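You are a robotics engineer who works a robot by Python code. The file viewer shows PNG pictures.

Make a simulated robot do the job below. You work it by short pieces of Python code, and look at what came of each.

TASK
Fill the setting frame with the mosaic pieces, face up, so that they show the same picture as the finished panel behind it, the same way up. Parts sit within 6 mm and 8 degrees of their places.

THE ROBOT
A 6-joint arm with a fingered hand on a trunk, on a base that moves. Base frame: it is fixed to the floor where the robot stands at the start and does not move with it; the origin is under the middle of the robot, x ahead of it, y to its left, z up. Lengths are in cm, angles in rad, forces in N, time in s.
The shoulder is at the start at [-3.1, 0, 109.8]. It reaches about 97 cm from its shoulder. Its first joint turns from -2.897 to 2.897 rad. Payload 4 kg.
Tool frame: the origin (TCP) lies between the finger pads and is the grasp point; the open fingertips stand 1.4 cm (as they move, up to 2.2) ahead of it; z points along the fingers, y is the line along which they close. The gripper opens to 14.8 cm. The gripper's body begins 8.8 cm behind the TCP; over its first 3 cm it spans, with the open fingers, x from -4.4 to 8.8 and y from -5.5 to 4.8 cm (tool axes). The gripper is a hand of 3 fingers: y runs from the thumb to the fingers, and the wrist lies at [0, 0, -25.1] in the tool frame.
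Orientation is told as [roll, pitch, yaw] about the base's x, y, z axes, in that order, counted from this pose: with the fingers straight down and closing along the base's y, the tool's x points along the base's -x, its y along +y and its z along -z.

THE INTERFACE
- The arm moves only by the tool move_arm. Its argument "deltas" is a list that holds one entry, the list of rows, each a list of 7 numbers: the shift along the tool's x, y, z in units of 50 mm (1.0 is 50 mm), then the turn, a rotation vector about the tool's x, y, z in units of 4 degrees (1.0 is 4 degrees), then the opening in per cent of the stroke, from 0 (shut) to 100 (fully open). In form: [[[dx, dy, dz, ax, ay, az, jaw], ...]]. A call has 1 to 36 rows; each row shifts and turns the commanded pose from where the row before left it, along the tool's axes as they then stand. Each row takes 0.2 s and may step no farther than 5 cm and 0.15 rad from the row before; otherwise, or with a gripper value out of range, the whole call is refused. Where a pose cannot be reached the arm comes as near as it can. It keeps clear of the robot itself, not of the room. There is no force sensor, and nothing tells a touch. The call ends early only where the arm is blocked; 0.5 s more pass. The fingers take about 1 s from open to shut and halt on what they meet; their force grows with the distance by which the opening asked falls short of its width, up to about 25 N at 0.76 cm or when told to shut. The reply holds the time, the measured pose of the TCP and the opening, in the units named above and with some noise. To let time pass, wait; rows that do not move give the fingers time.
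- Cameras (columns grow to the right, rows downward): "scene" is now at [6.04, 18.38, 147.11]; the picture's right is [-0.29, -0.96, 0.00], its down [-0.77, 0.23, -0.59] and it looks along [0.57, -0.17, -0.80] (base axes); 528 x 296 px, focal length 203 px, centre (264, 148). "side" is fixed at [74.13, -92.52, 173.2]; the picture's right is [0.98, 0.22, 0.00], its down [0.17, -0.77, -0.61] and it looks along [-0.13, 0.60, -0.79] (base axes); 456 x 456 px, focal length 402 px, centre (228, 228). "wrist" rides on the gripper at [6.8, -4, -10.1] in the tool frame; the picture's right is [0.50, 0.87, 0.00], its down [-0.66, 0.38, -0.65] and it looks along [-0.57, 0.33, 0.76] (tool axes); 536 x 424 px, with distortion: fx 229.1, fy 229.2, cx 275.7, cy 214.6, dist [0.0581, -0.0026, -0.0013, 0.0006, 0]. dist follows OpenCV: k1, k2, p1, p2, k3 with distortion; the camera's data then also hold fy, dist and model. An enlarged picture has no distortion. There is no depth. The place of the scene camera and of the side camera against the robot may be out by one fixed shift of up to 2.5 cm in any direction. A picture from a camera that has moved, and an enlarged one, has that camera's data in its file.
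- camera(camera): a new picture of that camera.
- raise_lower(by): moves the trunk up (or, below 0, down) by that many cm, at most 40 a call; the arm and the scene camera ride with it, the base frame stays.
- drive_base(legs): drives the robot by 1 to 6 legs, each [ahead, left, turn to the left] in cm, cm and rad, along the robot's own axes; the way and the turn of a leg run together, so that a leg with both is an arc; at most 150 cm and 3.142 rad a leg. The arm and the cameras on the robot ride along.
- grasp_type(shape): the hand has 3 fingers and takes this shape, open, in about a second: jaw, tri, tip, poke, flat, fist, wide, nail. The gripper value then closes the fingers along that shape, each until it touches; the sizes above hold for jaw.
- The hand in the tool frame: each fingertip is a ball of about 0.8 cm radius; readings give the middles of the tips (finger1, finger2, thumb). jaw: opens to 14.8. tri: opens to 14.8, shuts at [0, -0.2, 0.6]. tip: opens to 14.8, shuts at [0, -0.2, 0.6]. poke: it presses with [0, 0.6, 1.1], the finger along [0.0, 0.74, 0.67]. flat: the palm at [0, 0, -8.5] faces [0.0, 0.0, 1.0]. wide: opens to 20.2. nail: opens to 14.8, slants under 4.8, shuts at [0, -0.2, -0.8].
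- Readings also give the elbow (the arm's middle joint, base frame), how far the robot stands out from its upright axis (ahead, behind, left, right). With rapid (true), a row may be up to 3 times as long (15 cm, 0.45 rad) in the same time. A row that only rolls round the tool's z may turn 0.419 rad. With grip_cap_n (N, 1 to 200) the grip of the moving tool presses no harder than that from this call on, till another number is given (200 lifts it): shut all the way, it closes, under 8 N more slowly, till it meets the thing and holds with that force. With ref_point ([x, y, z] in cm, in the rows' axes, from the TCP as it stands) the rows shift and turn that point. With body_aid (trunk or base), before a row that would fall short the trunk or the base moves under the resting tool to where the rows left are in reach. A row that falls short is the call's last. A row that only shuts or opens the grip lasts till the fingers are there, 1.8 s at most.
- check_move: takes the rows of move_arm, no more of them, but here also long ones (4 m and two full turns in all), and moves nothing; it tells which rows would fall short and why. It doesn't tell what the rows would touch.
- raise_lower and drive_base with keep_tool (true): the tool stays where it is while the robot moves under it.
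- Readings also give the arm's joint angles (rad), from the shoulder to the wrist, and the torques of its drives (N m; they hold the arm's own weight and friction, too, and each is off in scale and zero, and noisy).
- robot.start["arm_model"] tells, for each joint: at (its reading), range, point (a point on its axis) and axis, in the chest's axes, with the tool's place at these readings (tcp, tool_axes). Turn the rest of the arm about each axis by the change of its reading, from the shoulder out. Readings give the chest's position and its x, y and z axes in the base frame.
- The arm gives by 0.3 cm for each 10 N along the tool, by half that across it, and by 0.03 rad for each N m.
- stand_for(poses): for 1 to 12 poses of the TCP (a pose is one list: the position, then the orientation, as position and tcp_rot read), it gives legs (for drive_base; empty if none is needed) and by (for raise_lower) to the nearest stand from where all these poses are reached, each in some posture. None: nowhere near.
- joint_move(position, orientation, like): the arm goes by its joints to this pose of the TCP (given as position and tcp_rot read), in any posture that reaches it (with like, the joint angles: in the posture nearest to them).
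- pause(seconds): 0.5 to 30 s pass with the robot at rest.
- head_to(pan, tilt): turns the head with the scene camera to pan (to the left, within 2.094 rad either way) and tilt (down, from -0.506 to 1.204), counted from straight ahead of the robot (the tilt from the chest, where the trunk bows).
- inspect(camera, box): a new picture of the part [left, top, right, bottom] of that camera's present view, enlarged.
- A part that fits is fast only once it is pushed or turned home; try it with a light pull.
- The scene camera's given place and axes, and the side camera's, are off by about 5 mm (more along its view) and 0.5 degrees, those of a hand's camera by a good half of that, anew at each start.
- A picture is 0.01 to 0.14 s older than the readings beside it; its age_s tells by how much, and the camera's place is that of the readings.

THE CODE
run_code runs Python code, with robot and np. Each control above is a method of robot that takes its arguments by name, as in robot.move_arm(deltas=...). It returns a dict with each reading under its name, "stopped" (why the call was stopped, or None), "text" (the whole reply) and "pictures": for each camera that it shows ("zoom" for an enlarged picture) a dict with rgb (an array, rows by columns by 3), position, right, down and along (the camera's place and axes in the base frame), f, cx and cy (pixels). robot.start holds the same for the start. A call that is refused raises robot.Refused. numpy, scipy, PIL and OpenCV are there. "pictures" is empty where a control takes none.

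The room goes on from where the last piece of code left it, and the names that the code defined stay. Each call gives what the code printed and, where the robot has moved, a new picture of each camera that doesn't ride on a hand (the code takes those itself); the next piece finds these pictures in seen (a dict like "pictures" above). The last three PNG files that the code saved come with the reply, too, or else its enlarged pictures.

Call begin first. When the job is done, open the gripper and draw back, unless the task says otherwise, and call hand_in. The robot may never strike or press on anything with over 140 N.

Request:
begin()

```text
The code runs in /workdir/runs/start0.
clock: 0.0
position: [25.47, -31.23, 108.78]
tcp_rot: [0.001, -0.001, 0.002]
width: 14.8
shape: jaw
fingertips: [[7.1, 4.05, 0.56], [-7.05, 4.06, 0.56], [-0.04, -8.17, 0.63]]
joint angles: [0.911, 0.058, 0.0, 1.885, 0.136, 1.107, -2.538]
joint torques: [0.84, -9.16, -1.27, -6.25, -0.09, 0.11, 0.19]
elbow: [6.21, -4.66, 146.19]
trunk travel left (down, up): [-25.0, 6.7]
robot x, y, heading: [-0.32, -0.14, 0.005]
stands out: [33.5, 29.3, 35.1, 40.3]
chest position: [-5.95, 0.05, 110.32]
chest axes: [[0.988, 0.0, -0.1542], [0.0, 1.0, 0.0], [0.1542, 0.0, 0.988]]
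head pan, tilt: [-0.293, 0.935]
at 0 s; pictures: scene, side
```

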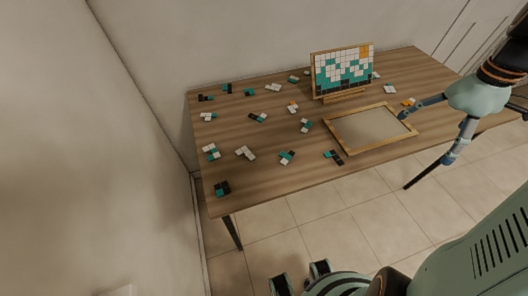

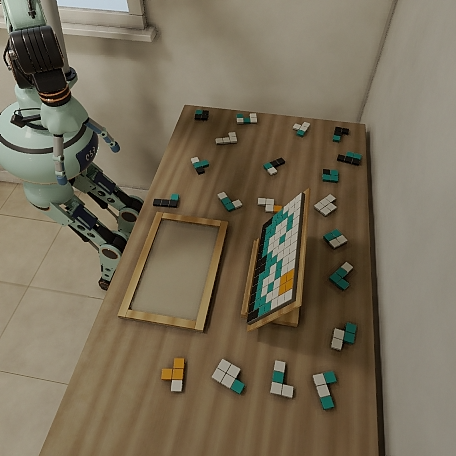

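```python
import numpy as np, cv2, json
from PIL import Image
print({k:(v if k not in('pictures',) else None) for k,v in robot.start.items() if k!='text'})
for k,v in robot.start['pictures'].items():
    print(k,{a:b for a,b in v.items() if a!='rgb'})
r=robot.inspect(camera='scene',box=[300,35,390,110])
z=r['pictures']['zoom']; print({a:b for a,b in z.items() if a!='rgb'}, z['rgb'].shape)
Image.fromarray(z['rgb']).save('a.png')
r=robot.inspect(camera='side',box=[140,90,380,250])
Image.fromarray(r['pictures']['zoom']['rgb']).save('b.png')
r=robot.inspect(camera='side',box=[140,250,380,420])
Image.fromarray(r['pictures']['zoom']['rgb']).save('c.png')
print(r['text'])
```

```text
{'stopped': None, 'clock': 0.0, 'position': [25.47, -31.23, 108.78], 'tcp_rot': [0.001, -0.001, 0.002], 'width': 14.8, 'shape': 'jaw', 'fingertips': [[7.1, 4.05, 0.56], [-7.05, 4.06, 0.56], [-0.04, -8.17, 0.63]], 'joint angles': [0.911, 0.058, 0.0, 1.885, 0.136, 1.107, -2.538], 'joint torques': [0.84, -9.16, -1.27, -6.25, -0.09, 0.11, 0.19], 'elbow': [6.21, -4.66, 146.19], 'trunk travel left (down, up)': [-25.0, 6.7], 'robot x, y, heading': [-0.32, -0.14, 0.005], 'stands out': [33.5, 29.3, 35.1, 40.3], 'chest position': [-5.95, 0.05, 110.32], 'chest axes': [[0.988, 0.0, -0.1542], [0.0, 1.0, 0.0], [0.1542, 0.0, 0.988]], 'head pan, tilt': [-0.293, 0.935], 'pictures': None, 'arm_model': {'at': [0.91036, 0.05742, 0.0, 1.88565, 0.13683, 1.10671, -2.53684], 'range': [[-2.86234, 2.86234], [-1.46608, 2.05949], [0.0, 0.0], [0.03491, 2.56563], [-2.86234, 2.86234], [-2.00713, 2.00713], [-3.00197, 3.00197]], 'point': [[3.0, 0.0, -16.75], [3.0, 0.0, 0.0], [3.4, -0.51, 11.21], [6.65, -4.7, 37.16], [13.82, -13.92, 36.68], [27.25, -31.21, 28.13], [28.33, -31.21, 21.21]], 'axis': [[0.0, 0.0, -1.0], [0.7897, 0.6135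, 0.0], [0.0, 0.0, 0.0], [0.7897, 0.6135, 0.0], [0.5714, -0.7356, -0.3637], [0.8128, 0.5685, 0.1271], [0.1545, 0.0, -0.988]], 'slides': [False, False, False, False, False, False, False], 'tcp': [31.12, -31.21, 3.36], 'tool_axes': [[-0.988, 0.0, -0.1545], [0.0, 1.0, 0.0], [0.1545, 0.0, -0.988]]}}
scene {'position': array([  6.04,  18.38, 147.11]), 'right': array([-0.2893, -0.9572,  0.    ]), 'down': array([-0.7705,  0.2329, -0.5933]), 'along': array([ 0.568 , -0.1716, -0.8049]), 'f': 202.8, 'cx': 264.0, 'cy': 148.0, 'age_s': 0.098}
wrist {'position': array([ 18.39, -35.21, 118.85]), 'right': array([-0.5005,  0.8657, -0.0009]), 'down': array([0.6534, 0.3785, 0.6556]), 'along': array([ 0.5678,  0.3275, -0.7551]), 'f': 229.1, 'cx': 275.7, 'cy': 214.6, 'fy': 229.2, 'dist': array([ 0.0581, -0.0026, -0.0013,  0.0006,  0.    ]), 'model': 'radial', 'age_s': 0.085}
side {'position': array([ 74.13, -92.52, 173.2 ]), 'right': array([0.9756, 0.2195, 0.    ]), 'down': array([ 0.1734, -0.7704, -0.6135]), 'along': array([-0.1347,  0.5986, -0.7897]), 'f': 401.5, 'cx': 228.0, 'cy': 228.0, 'age_s': 0.071}
{'position': array([  6.04,  18.38, 147.11]), 'right': array([-0.2893, -0.9572,  0.    ]), 'down': array([-0.7705,  0.2329, -0.5933]), 'along': array([ 0.568 , -0.1716, -0.8049]), 'f': 800.4, 'cx': -55.7, 'cy': 446.0, 'age_s': 0.098} (296, 528, 3)
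1.90 times; it has an f, cx and cy of its own
at 0 s; pictures: a.png, b.png, c.png
```

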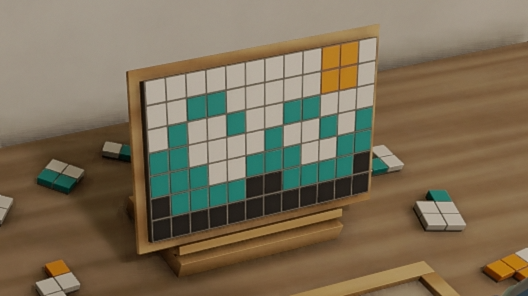

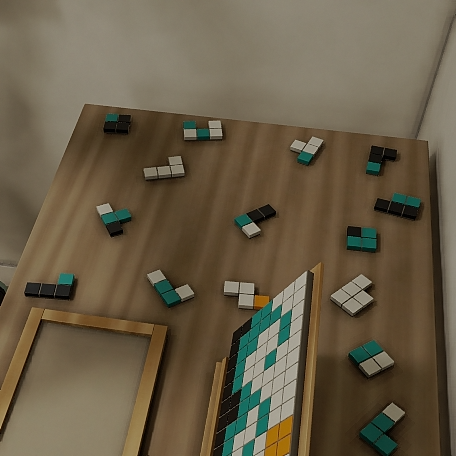

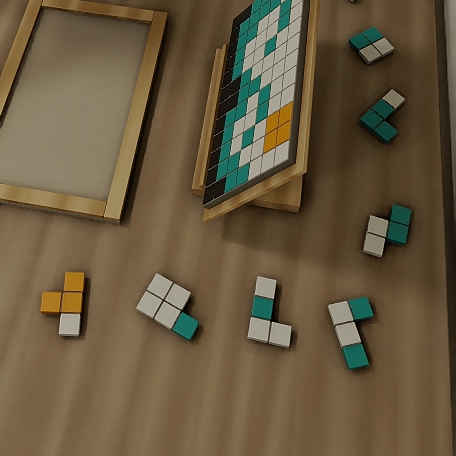

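```python
def save(im,name,scale=1):
    im=Image.fromarray(np.ascontiguousarray(im).astype(np.uint8))
    if scale!=1: im=im.resize((int(im.width*scale),int(im.height*scale)),Image.LANCZOS)
    im.save(name)
r=robot.inspect(camera='scene',box=[302,40,382,105])
zp=r['pictures']['zoom']; save(zp['rgb'],'a.png',2)
r=robot.inspect(camera='scene',box=[310,95,430,165])
zf=r['pictures']['zoom']; save(zf['rgb'],'b.png',2)
r=robot.inspect(camera='side',box=[110,205,240,335])
zf2=r['pictures']['zoom']; save(zf2['rgb'],'c.png',2)
```

```text
at 0 s; pictures: a.png, b.png, c.png
```

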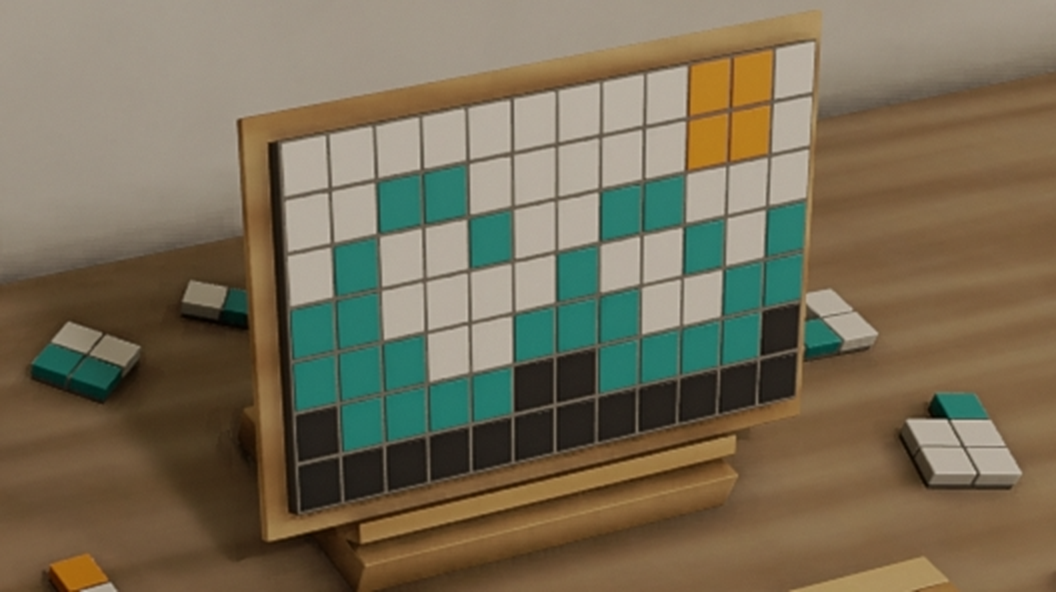

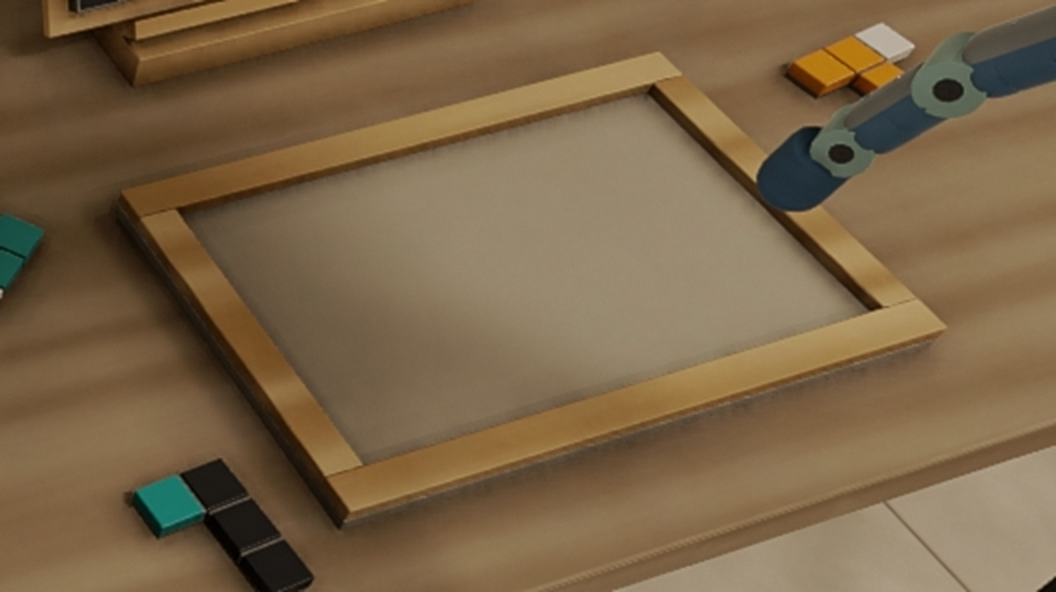

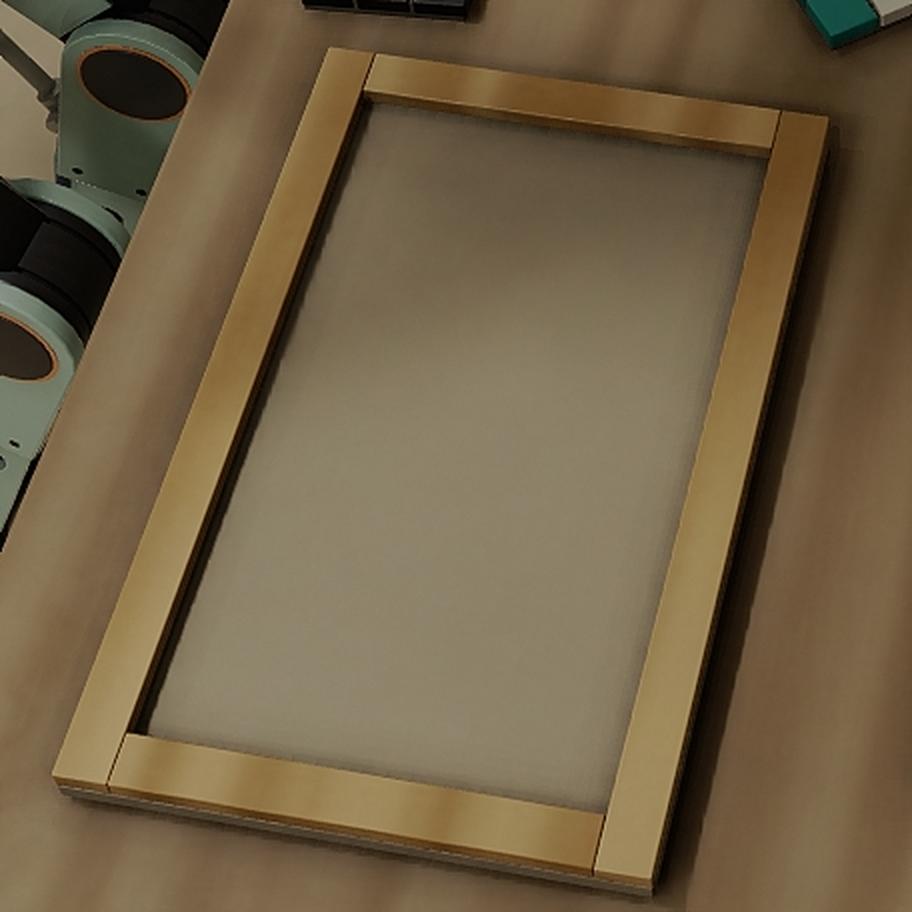

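```python
def ray(c,u,v):
    if 'dist' in c and c.get('dist') is not None and np.any(c['dist']):
        K=np.array([[c['f'],0,c['cx']],[0,c.get('fy',c['f']),c['cy']],[0,0,1]])
        x,y=cv2.undistortPoints(np.array([[[u,v]]],float),K,np.array(c['dist']))[0,0]
    else:
        x=(u-c['cx'])/c['f']; y=(v-c['cy'])/c.get('fy',c['f'])
    d=x*np.array(c['right'])+y*np.array(c['down'])+np.array(c['along'])
    return np.array(c['position'],float),d/np.linalg.norm(d)
def tri(rays):
    A=np.zeros((3,3));b=np.zeros(3)
    for o,d in rays:
        M=np.eye(3)-np.outer(d,d);A+=M;b+=M@o
    p=np.linalg.solve(A,b)
    return p,[np.linalg.norm(np.cross(p-o,d)) for o,d in rays]
def onz(c,u,v,z):
    o,d=ray(c,u,v); return o+d*(z-o[2])/d[2]
def proj(c,P):
    P=np.asarray(P,float); d=P-np.array(c['position'])
    z=d@np.array(c['along']); x=d@np.array(c['right'])/z; y=d@np.array(c['down'])/z
    if c.get('dist') is not None:
        k1,k2,p1,p2,k3=c['dist']; r2=x*x+y*y; s=1+k1*r2+k2*r2*r2+k3*r2**3
        x,y=x*s+2*p1*x*y+p2*(r2+2*x*x), y*s+p1*(r2+2*y*y)+2*p2*x*y
    return np.stack([c['f']*x+c['cx'],c.get('fy',c['f'])*y+c['cy']],-1)
A=[(121,191),(660,52),(946,327),(343,511)]
B=[(828,116),(654,880),(52,775),(329,47)]
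for a,b in zip(A,B):
    print(tri([ray(zf,a[0]/2,a[1]/2),ray(zf2,b[0]/2,b[1]/2)]))
```

```text
(array([ 58.46826015, -23.33177179,  84.79097512]), [np.float64(0.11110773077630169), np.float64(0.1111077307763162)])
(array([ 59.82534307, -56.29459926,  84.62931305]), [np.float64(0.24402742315534479), np.float64(0.24402742315534073)])
(array([ 38.95053589, -57.0399477 ,  84.6113816 ]), [np.float64(0.10664554679992987), np.float64(0.10664554679993583)])
(array([ 37.73730083, -24.00890447,  84.59170268]), [np.float64(0.059855452118112704), np.float64(0.0598554521181194)])
at 0 s; pictures: none, as the robot has not moved
```

```python
def ortho(c,x0,x1,y0,y1,z,s=10,interp=cv2.INTER_CUBIC):
    # image: up=+x, right=-y
    xs=x1-(np.arange(int(round((x1-x0)*s)))+.5)/s; ys=y1-(np.arange(int(round((y1-y0)*s)))+.5)/s
    X,Y=np.meshgrid(xs,ys,indexing='ij')
    P=np.stack([X,Y,np.full_like(X,z)],-1)
    uv=proj(c,P).astype(np.float32)
    front=((P-np.array(c['position']))@np.array(c['along']))>0
    h,w=c['rgb'].shape[:2]
    im=cv2.remap(np.ascontiguousarray(c['rgb']),uv[...,0],uv[...,1],interp)
    m=front&(uv[...,0]>=1)&(uv[...,0]<=w-2)&(uv[...,1]>=1)&(uv[...,1]<=h-2)
    im[~m]=0
    return im,m
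def mosaic(cs,x0,x1,y0,y1,z,s=10):
    out=None
    for c in cs:
        im,m=ortho(c,x0,x1,y0,y1,z,s)
        if out is None: out=im
        else: out[m]=im[m]
    return out
def grid(im,x0,x1,y0,y1,s,step=10):
    im=im.copy()
    for x in range(int(np.ceil(x0/step))*step,int(x1)+1,step):
        v=int((x1-x)*s); cv2.line(im,(0,v),(12,v),(255,255,0),1); cv2.putText(im,str(x),(14,v+4),0,0.45,(255,255,0),1)
    for y in range(int(np.ceil(y0/step))*step,int(y1)+1,step):
        u=int((y1-y)*s); cv2.line(im,(u,0),(u,12),(255,255,0),1); cv2.putText(im,str(y),(u-10,26),0,0.45,(255,255,0),1)
    return im
def sidetiles():
    cs=[]
    for top in range(95,420,85):
        for left in range(110,380,85):
            cs.append(robot.inspect(camera='side',box=[left,top,left+92,min(top+92,456)])['pictures']['zoom'])
    return cs
side0=sidetiles()
im=mosaic(side0,28,102,-85,40,84.2,12)
save(grid(im,28,102,-85,40,12),'a.png')
```

```text
Traceback (most recent call last):
  File "code4", line 34, in <module>
    side0=sidetiles()
  File "code4", line 32, in sidetiles
    cs.append(robot.inspect(camera='side',box=[left,top,left+92,min(top+92,456)])['pictures']['zoom'])
              ~~~~~~~~~~~~~^^^^^^^^^^^^^^^^^^^^^^^^^^^^^^^^^^^^^^^^^^^^^^^^^^^^^^
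Refused: 457 is not a number from 0 to 456
at 0 s; pictures: 008_zoom.png, 009_zoom.png, 010_zoom.png
```

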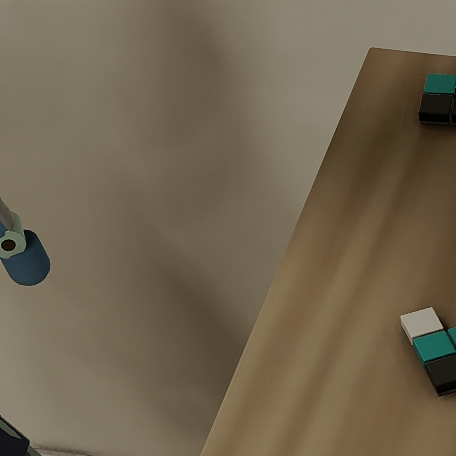

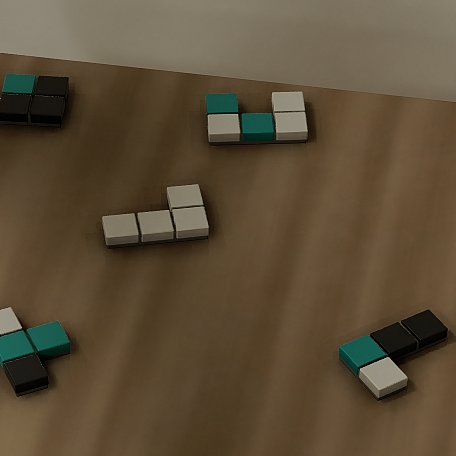

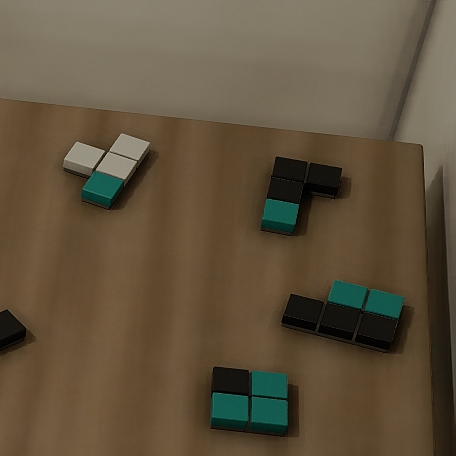

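```python
def sidetiles():
    cs=[]
    for top in range(95,420,85):
        for left in range(110,360,85):
            cs.append(robot.inspect(camera='side',box=[left,top,left+92,min(top+92,456)])['pictures']['zoom'])
    cs.append(robot.inspect(camera='side',box=[30,350,122,442])['pictures']['zoom'])
    return cs
side0=sidetiles()
im=mosaic(side0,28,102,-85,40,84.2,12)
save(grid(im,28,102,-85,40,12),'a.png')
```

```text
at 0 s; pictures: a.png
```

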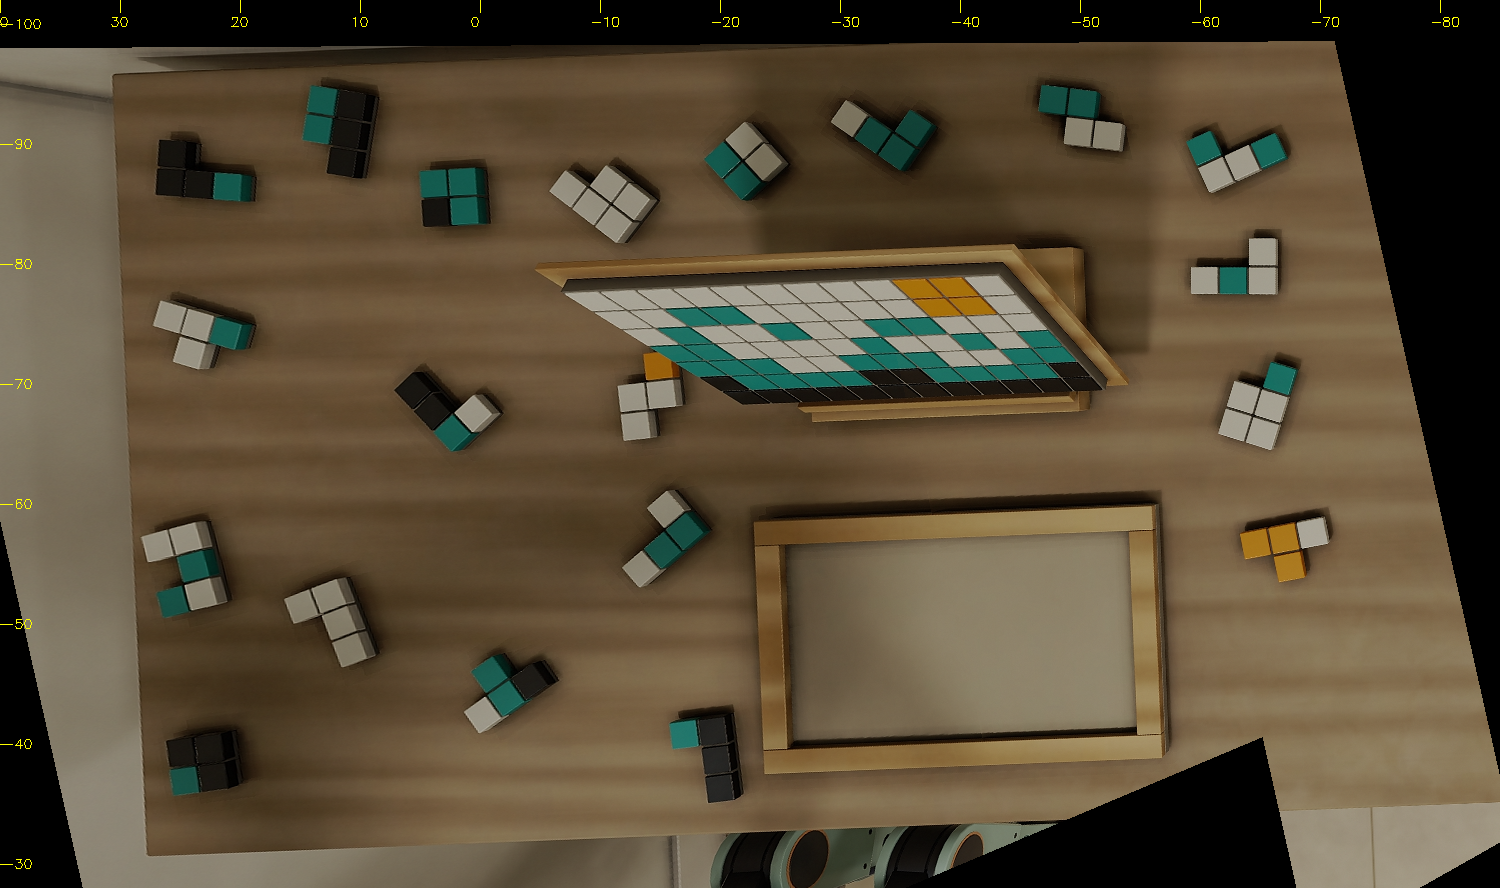

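```python
PANEL=["WWWWWWWWWOOW","WWTTWWWWWOOW","WTWWTWWTTWWW","TTWWWWTWWTWT","TTTWWTTTWWTT","KTTTTKKTTTTK","KKKKKKKKKKKK"]
PC={'A':["K..","KKT"],'B':["TK","TK",".K"],'C':["TT","KT"],'D':[".WW","WWW"],'E':["WW","TT"],'F':["..T","WTT"],'G':["TT.",".WW"],
'H':["T..","WWT"],'I':["..W","WTW"],'J':[".T","WW","WW"],'K':["OOW",".O."],'L':["WWT",".W."],'M':["..W","KKT"],'N':[".O","WW","W."],
'O':["..W","WTT"],'P':["WW",".T","TW"],'Q':["WW",".W",".W"],'R':[".T.","WTK"],'S':["TK",".K",".K"],'T':["KK","TK"]}
def cells(p): return [(r,c,ch) for r,row in enumerate(p) for c,ch in enumerate(row) if ch!='.']
def rotc(cs,k):
    for _ in range(k): cs=[(-c,r,ch) for r,c,ch in cs]   # ccw as seen
    return cs
PL={}
for n,p in PC.items():
    L=[]
    for k in range(4):
        cs=rotc(cells(p),k)
        for r0 in range(-4,11):
            for c0 in range(-4,16):
                if all(0<=r+r0<7 and 0<=c+c0<12 and PANEL[r+r0][c+c0]==ch for r,c,ch in cs):
                    L.append((k,r0,c0,frozenset((r+r0,c+c0) for r,c,ch in cs)))
    PL[n]=L
print({n:len(L) for n,L in PL.items()})
sols=[]
def solve(used,cov,cur):
    if len(used)==20: sols.append(dict(cur)); return
    best=None
    opts=[(n,p) for n in PL if n not in used for p in PL[n] if not(p[3]&cov)]
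    for r in range(7):
        for c in range(12):
            if (r,c) in cov: continue
            o=[x for x in opts if (r,c) in x[1][3]]
            if best is None or len(o)<len(best): best=o
    for n,p in best:
        cur[n]=p; solve(used|{n},cov|p[3],cur); del cur[n]
solve(frozenset(),frozenset(),{})
print(len(sols))
for s in sols[:6]:
    g=[['.']*12 for _ in range(7)]
    for n,p in s.items():
        for r,c in p[3]: g[r][c]=n
    print('\n'.join(' '.join(x) for x in g)); print({n:p[0] for n,p in sorted(s.items())})
r=robot.inspect(camera='side',box=[150,345,200,395]); save(r['pictures']['zoom']['rgb'],'a.png',2)
r=robot.inspect(camera='side',box=[112,285,172,345]); save(r['pictures']['zoom']['rgb'],'b.png',2)
r=robot.camera(camera='wrist'); save(r['pictures']['wrist']['rgb'],'c.png',2)
```

```text
{'A': 4, 'B': 6, 'C': 3, 'D': 14, 'E': 7, 'F': 8, 'G': 7, 'H': 9, 'I': 11, 'J': 10, 'K': 3, 'L': 16, 'M': 1, 'N': 1, 'O': 5, 'P': 5, 'Q': 19, 'R': 4, 'S': 7, 'T': 4}
1
J J I I Q Q Q N N K K K
J J J I Q D D D N N K L
F E E I H D D O O O L L
F E E G H H H O P P P L
F F G G M M C C P R P A
T T G B B M C C S R R A
T T B B B M S S S R A A
{'A': 1, 'B': 3, 'C': 0, 'D': 2, 'E': 3, 'F': 3, 'G': 1, 'H': 0, 'I': 1, 'J': 3, 'K': 0, 'L': 3, 'M': 1, 'N': 3, 'O': 2, 'P': 1, 'Q': 1, 'R': 3, 'S': 3, 'T': 2}
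at 0 s; pictures: a.png, b.png, c.png
```

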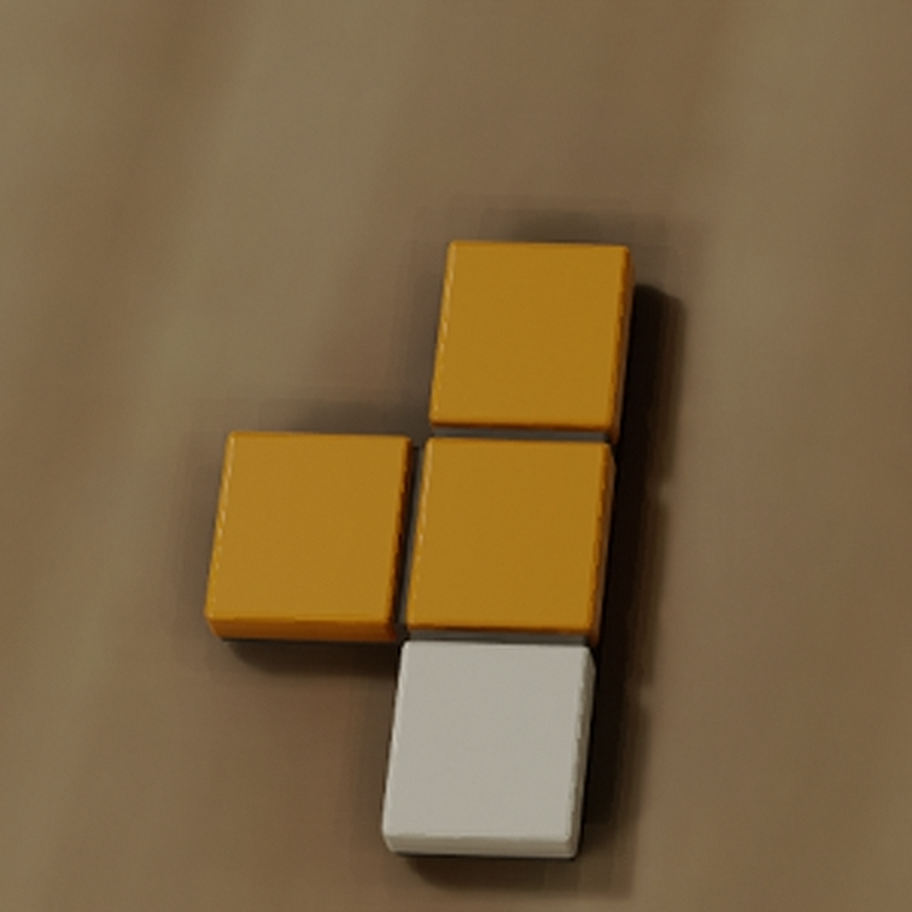

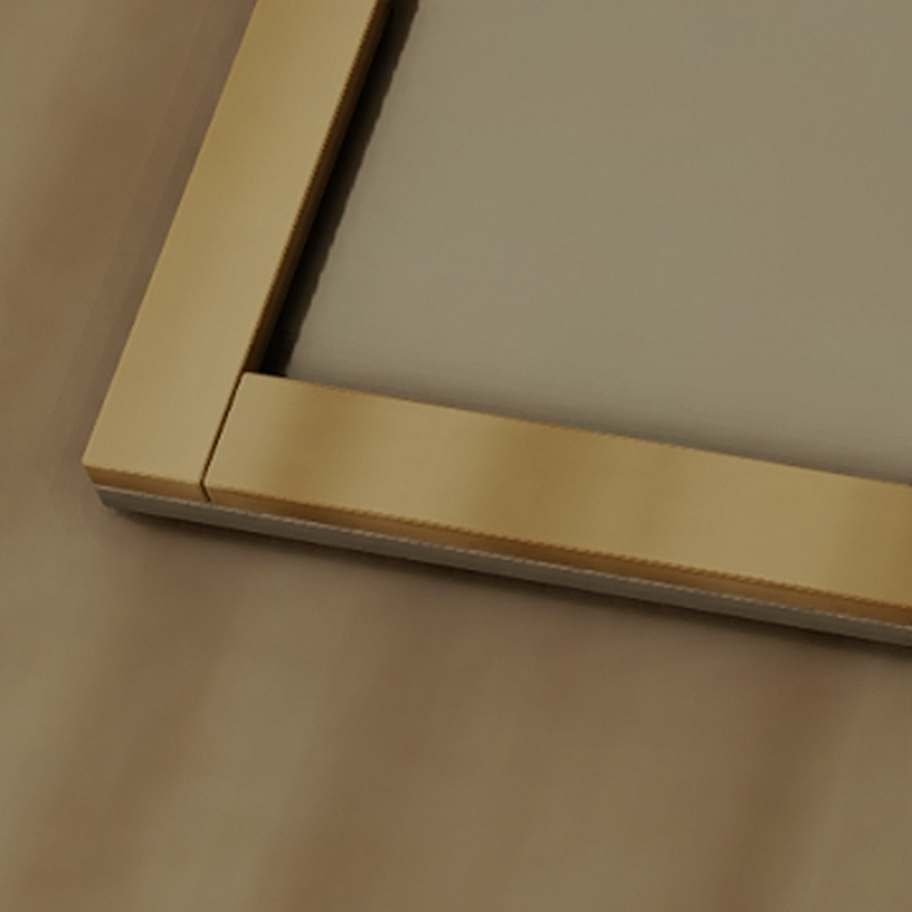

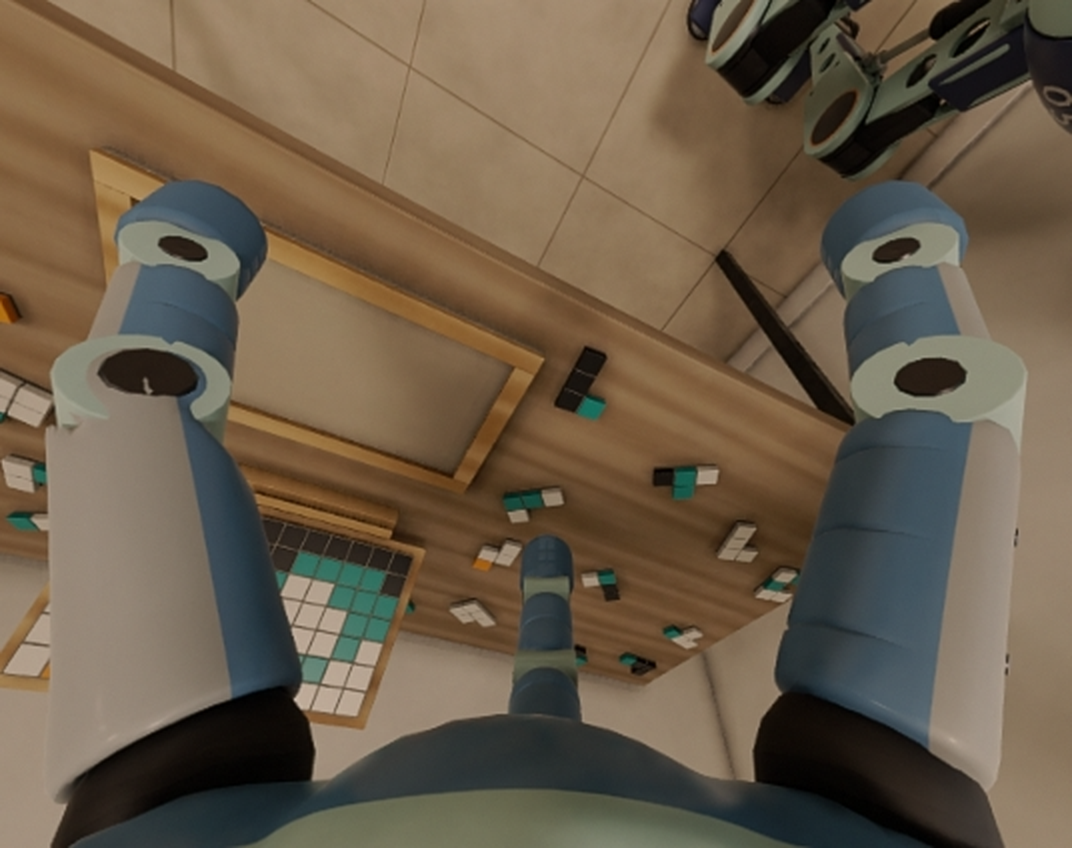

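```python
SOL=sols[0]
from scipy.spatial.transform import Rotation as Ro
R0=np.diag([-1.,1,-1])
def Rof(rpy): return Ro.from_euler('xyz',rpy).as_matrix()@R0
def rpyof(R): return Ro.from_matrix(R@R0.T).as_euler('xyz')
r=robot.grasp_type(shape='nail'); print(r['text'])
for j in [60,40,32,25,20,15,10,5,0]:
    r=robot.move_arm(deltas=[[[0,0,0,0,0,0,j]]*2])
    print(j,r['width'],r['fingertips'],r['position'],r['clock'], list(r['pictures'].keys()))
    if j==20: save(robot.camera(camera='wrist')['pictures']['wrist']['rgb'],'a.png',2); save(robot.inspect(camera='side',box=[20,70,150,200])['pictures']['zoom']['rgb'],'b.png',2)
print(r['text'])
```

```text
clock: 0.9
position: [25.47, -31.23, 108.78]
tcp_rot: [0.001, -0.001, 0.002]
width: 14.8
shape: nail
fingertips: [[7.1, 4.05, 0.56], [-7.05, 4.06, 0.56], [-0.04, -8.17, 0.63]]
joint angles: [0.911, 0.058, 0.0, 1.885, 0.136, 1.107, -2.536]
joint torques: [0.93, -9.15, -1.26, -6.29, -0.06, 0.12, 0.21]
elbow: [6.21, -4.66, 146.19]
trunk travel left (down, up): [-25.0, 6.7]
robot x, y, heading: [-0.32, -0.14, 0.005]
stands out: [33.5, 29.3, 35.1, 40.3]
chest position: [-5.95, 0.05, 110.32]
chest axes: [[0.988, 0.0, -0.1542], [0.0, 1.0, 0.0], [0.1542, 0.0, 0.988]]
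head pan, tilt: [-0.293, 0.935]
60 8.81 [[4.48, 2.57, 0.65], [-4.47, 2.63, 0.54], [-0.08, -5.31, 0.55]] [25.47, -31.23, 108.78] 2.7 []
40 5.68 [[3.04, 1.83, -0.19], [-3.01, 1.72, -0.19], [0.01, -3.54, -0.17]] [25.47, -31.23, 108.78] 4.0 []
32 4.85 [[2.71, 1.61, -0.76], [-2.71, 1.6, -0.87], [-0.02, -3.26, -0.8]] [25.47, -31.23, 108.78] 5.3 []
25 3.61 [[2.05, 1.2, -0.9], [-2.12, 1.24, -1.06], [0.06, -2.41, -0.9]] [25.47, -31.23, 108.78] 6.3 []
20 2.84 [[1.9, 1.13, -0.74], [-1.93, 1.08, -0.82], [-0.01, -2.28, -0.8]] [25.47, -31.23, 108.78] 7.5 []
15 2.15 [[1.65, 0.88, -0.94], [-1.64, 0.86, -0.92], [0.0, -1.79, -0.94]] [25.47, -31.23, 108.78] 8.4 []
10 1.4 [[1.18, 0.76, -0.91], [-1.18, 0.72, -0.89], [-0.07, -1.58, -0.8]] [25.47, -31.23, 108.78] 9.6 []
5 0.78 [[0.88, 0.46, -0.93], [-0.91, 0.53, -0.96], [0.01, -1.1, -0.95]] [25.47, -31.23, 108.78] 10.6 []
0 0.0 [[0.62, 0.23, -0.95], [-0.54, 0.37, -0.88], [-0.04, -0.6, -0.86]] [25.47, -31.23, 108.78] 11.7 []
clock: 11.7
position: [25.47, -31.23, 108.78]
tcp_rot: [0.001, -0.001, 0.002]
width: 0.0
shape: nail
fingertips: [[0.62, 0.23, -0.95], [-0.54, 0.37, -0.88], [-0.04, -0.6, -0.86]]
joint angles: [0.911, 0.058, 0.0, 1.885, 0.136, 1.107, -2.538]
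joint torques: [0.85, -9.21, -1.23, -6.31, -0.08, 0.12, 0.19]
elbow: [6.21, -4.66, 146.19]
joints allow a turn about the tool's z of: [5.411, -0.349]
trunk travel left (down, up): [-25.0, 6.7]
robot x, y, heading: [-0.32, -0.14, 0.005]
stands out: [31.0, 29.3, 35.1, 37.4]
chest position: [-5.95, 0.05, 110.32]
chest axes: [[0.988, 0.0, -0.1542], [0.0, 1.0, 0.0], [0.1542, 0.0, 0.988]]
head pan, tilt: [-0.293, 0.935]
at 12 s; pictures: scene, side, a.png, b.png
```

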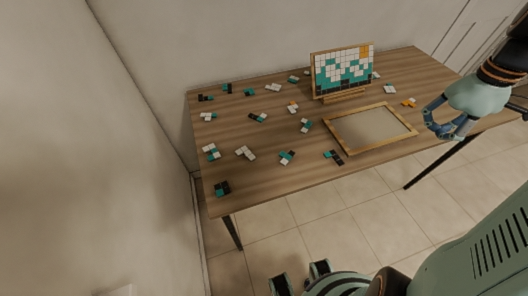

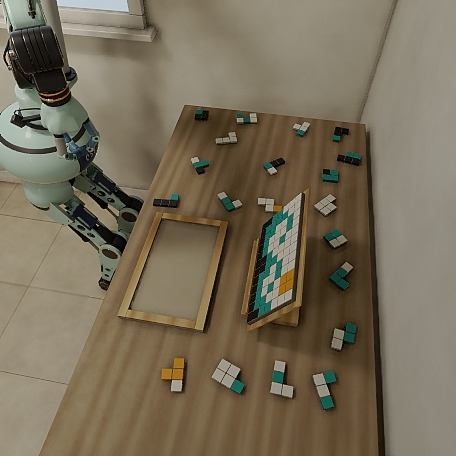

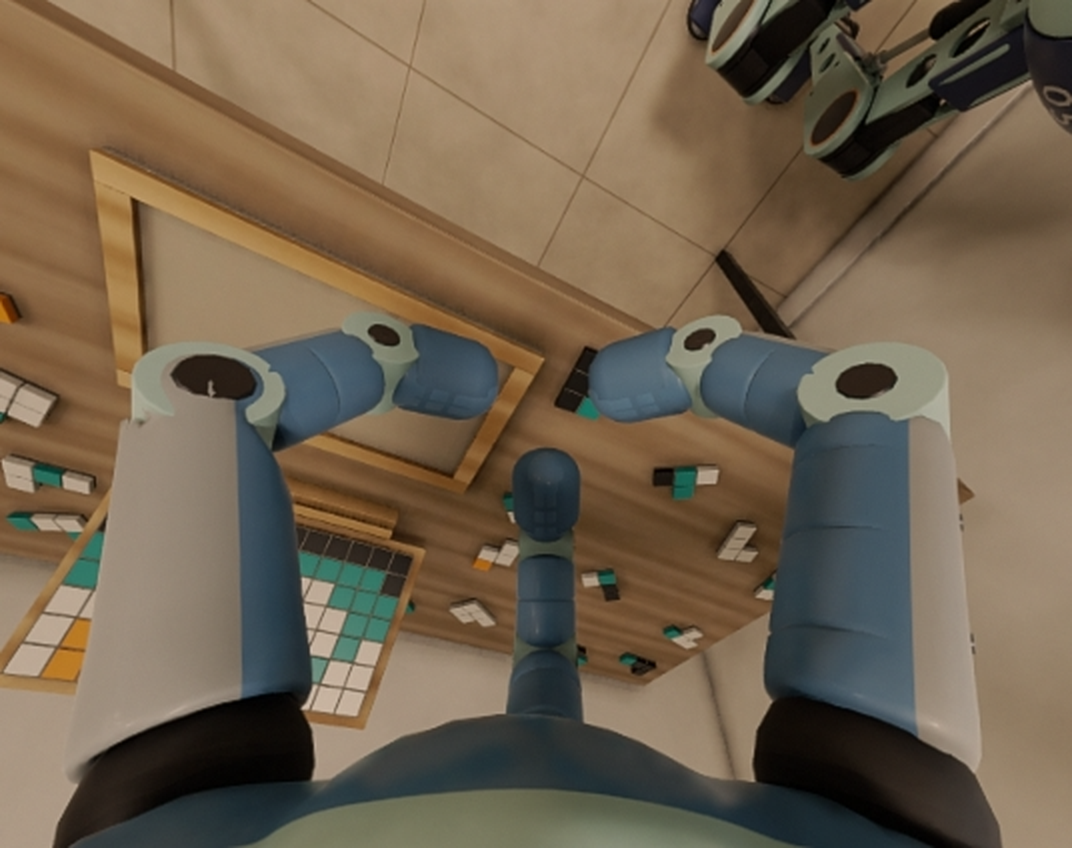

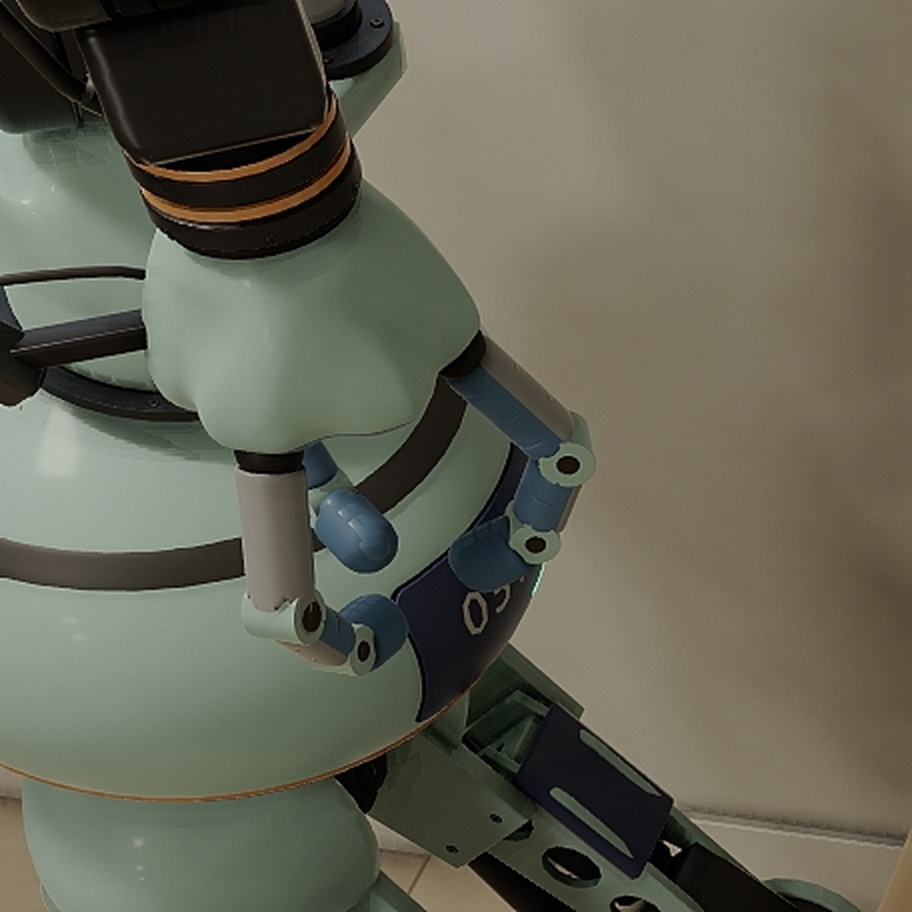

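```python
ims=[]
for sh in ['jaw','tri','tip','poke']:
    r=robot.grasp_type(shape=sh); print(sh,r['fingertips'],r['width'])
    row=[]
    for j in [40,20,0]:
        r=robot.move_arm(deltas=[[[0,0,0,0,0,0,j]]*2])
        print(' ',j,r['width'],r['fingertips'])
        if j in(20,):
            row.append(robot.camera(camera='wrist')['pictures']['wrist']['rgb'])
            row.append(robot.inspect(camera='side',box=[50,110,130,190])['pictures']['zoom']['rgb'][:424])
            row.append(cv2.resize(robot.inspect(camera='scene',box=[410,80,490,150])['pictures']['zoom']['rgb'],(756,424)))
    ims.append(np.hstack(row))
save(np.vstack(ims[:2]),'a.png');save(np.vstack(ims[2:]),'b.png')
```

```text
jaw [[6.34, 3.56, 0.77], [-6.27, 3.63, 0.84], [-0.02, -7.67, 0.73]] 14.23
  40 5.87 [[3.05, 1.79, 0.59], [-3.15, 1.8, 0.55], [0.0, -3.73, 0.47]]
  20 2.94 [[1.87, 1.1, 0.55], [-1.86, 1.0, 0.48], [0.04, -2.32, 0.64]]
  0 0.0 [[0.41, 0.43, 0.66], [-0.55, 0.44, 0.57], [-0.02, -0.42, 0.64]]
tri [[6.65, 3.79, 0.8], [-6.63, 3.81, 0.81], [-0.08, -7.55, 0.8]] 13.86
  40 5.9 [[3.14, 1.85, 0.54], [-3.25, 1.85, 0.61], [-0.03, -3.82, 0.51]]
  20 3.04 [[1.97, 1.12, 0.55], [-1.86, 1.17, 0.45], [0.02, -2.19, 0.63]]
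  0 0.05 [[0.45, 0.41, 0.56], [-0.63, 0.42, 0.59], [0.0, -0.46, 0.67]]
tip [[6.6, 3.76, 0.85], [-6.54, 3.82, 0.82], [-0.03, -7.93, 0.67]] 13.63
  40 5.96 [[3.24, 1.92, 0.58], [-3.24, 1.92, 0.64], [-0.03, -3.78, 0.58]]
  20 2.89 [[1.81, 1.06, 0.64], [-1.87, 1.09, 0.65], [-0.06, -2.33, 0.59]]
  0 0.01 [[0.52, 0.38, 0.64], [-0.43, 0.27, 0.61], [-0.07, -0.58, 0.62]]
poke [[1.52, 0.81, -3.14], [-1.51, 0.79, -2.89], [0.01, 0.3, 0.5]] 0.01
  40 0.01 [[1.63, 0.95, -3.17], [-1.57, 0.99, -3.33], [0.02, 0.06, 0.66]]
  20 0.01 [[1.63, 0.95, -3.17], [-1.57, 0.99, -3.33], [0.02, 0.06, 0.66]]
  0 0.01 [[1.63, 0.95, -3.17], [-1.57, 0.99, -3.33], [0.02, 0.06, 0.66]]
at 45 s; pictures: scene, side, a.png, b.png
```

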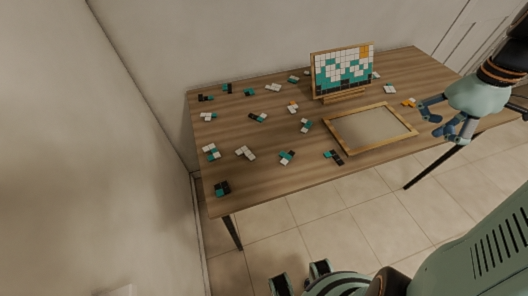

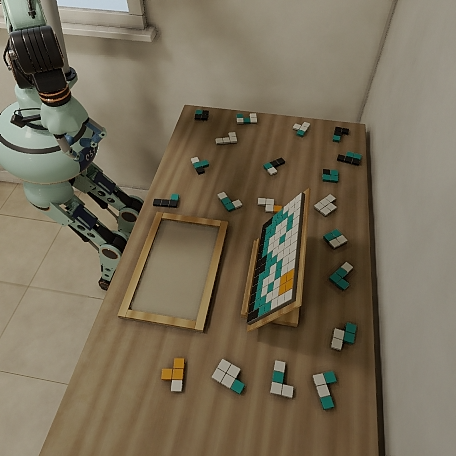

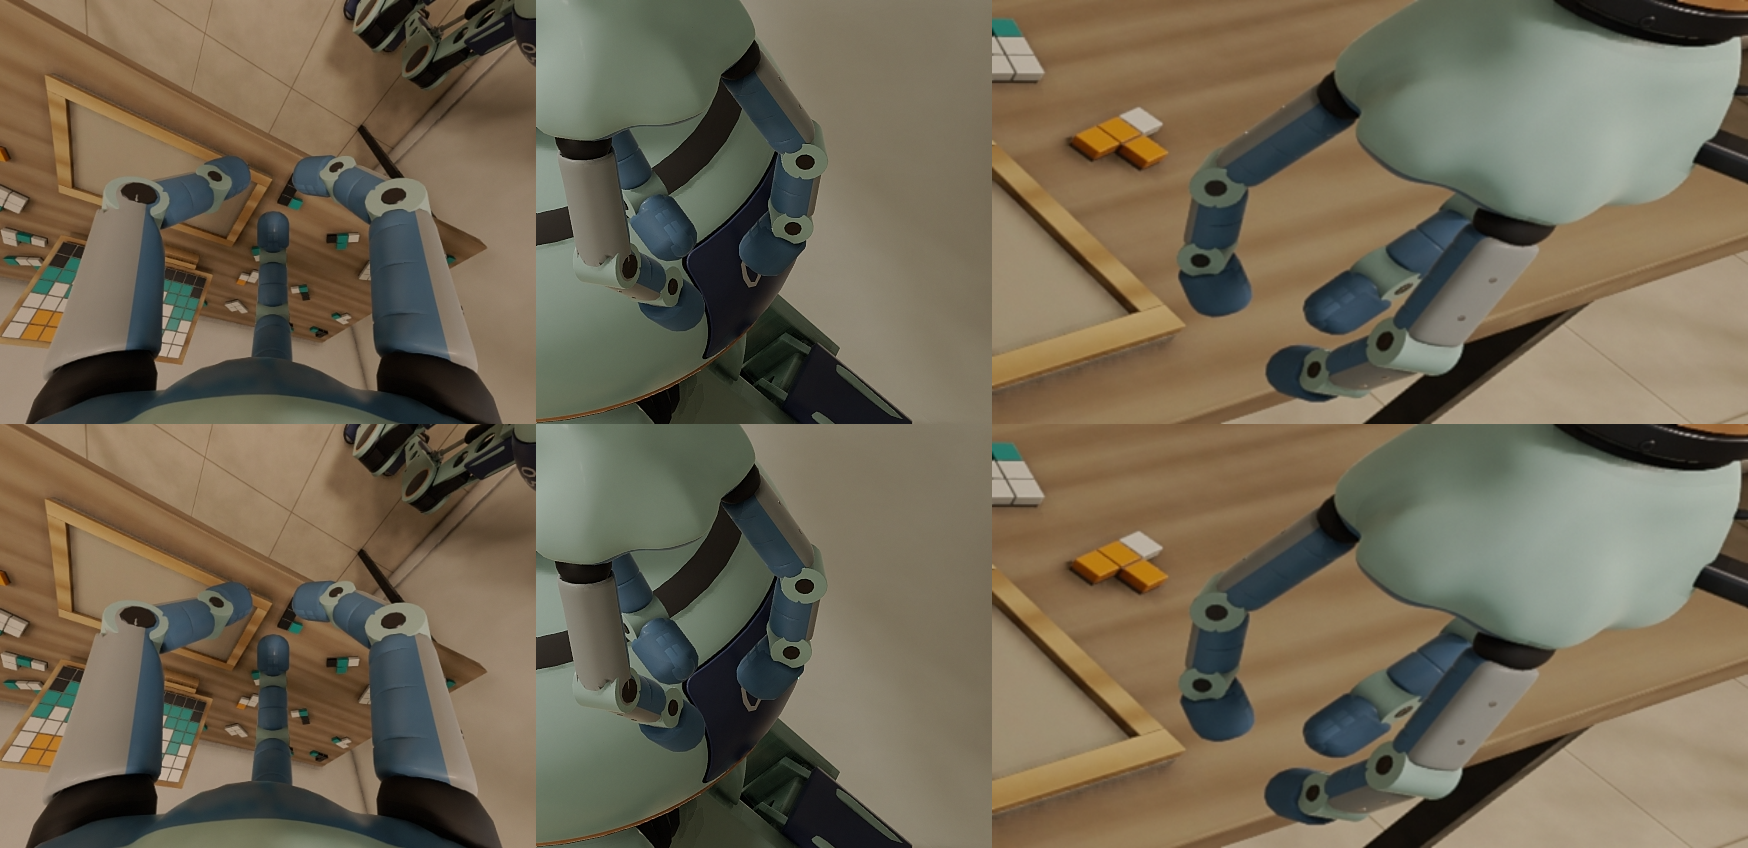

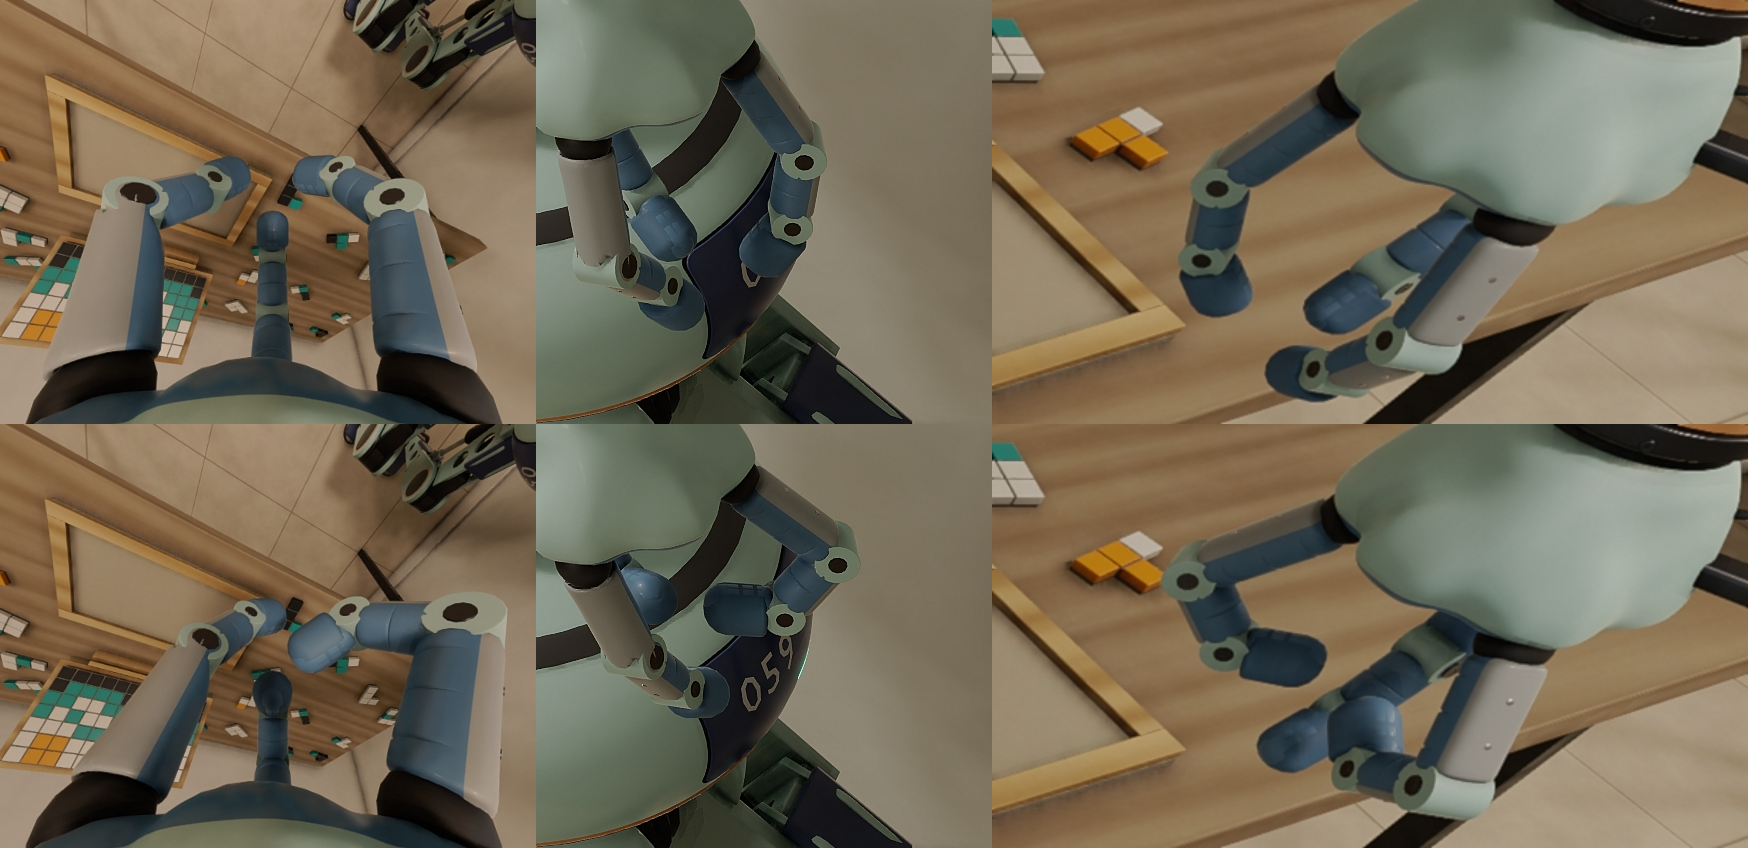

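```python
r=robot.grasp_type(shape='jaw'); r=robot.move_arm(deltas=[[[0,0,0,0,0,0,100]]*2]); LAST=r
s1=robot.inspect(camera='side',box=[230,180,380,330])['pictures']['zoom']; save(s1['rgb'],'a.png',2)
AM=robot.start['arm_model']
def fk_chest(q):
    T=np.eye(4)
    for i in range(7):
        a=np.array(AM['axis'][i],float)
        if not a.any(): continue
        a/=np.linalg.norm(a); p=np.array(AM['point'][i],float)
        Rm=Ro.from_rotvec(a*(q[i]-AM['at'][i])).as_matrix(); M=np.eye(4); M[:3,:3]=Rm; M[:3,3]=p-Rm@p
        T=T@M
    return T[:3,:3]@np.array(AM['tcp'])+T[:3,3], T[:3,:3]@np.array(AM['tool_axes']).T
for p in [(49,-40,85),(57,-67,85),(68,-65,85),(80,-63,85),(92,-50,85),(91,-33,85),(87,23,85),(38,23,85),(55,24,85),(68,2,85),(57,-15,85),(58,-54,85)]:
    print(p,robot.stand_for(poses=[list(p)+[0,0,0]])['text'].replace('\n',' | '))
```

```text
(49, -40, 85) legs: [[7.5, -7.5, 0.0]] | by: 0.0
(57, -67, 85) legs: [[22.5, -22.5, 0.0]] | by: 0.0
(68, -65, 85) legs: [[22.5, -37.5, 0.0]] | by: 0.0
(80, -63, 85) legs: [[30.0, -45.0, 0.0]] | by: -10.0
(92, -50, 85) legs: [[45.0, -30.0, 0.0], [0.0, 0.0, 0.524]] | by: -20.0
(91, -33, 85) legs: [[45.0, -7.5, 0.0], [0.0, 0.0, 0.524]] | by: -20.0
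(87, 23, 85) legs: [[45.0, -7.5, 0.0], [0.0, 0.0, 0.524]] | by: -20.0
(38, 23, 85) legs: [] | by: 0.0
(55, 24, 85) legs: [[7.5, 0.0, 0.0]] | by: 0.0
(68, 2, 85) legs: [[15.0, 0.0, 0.0]] | by: 0.0
(57, -15, 85) legs: [[7.5, 0.0, 0.0]] | by: 0.0
(58, -54, 85) legs: [[15.0, -22.5, 0.0]] | by: 0.0
at 46 s; pictures: scene, side, a.png
```

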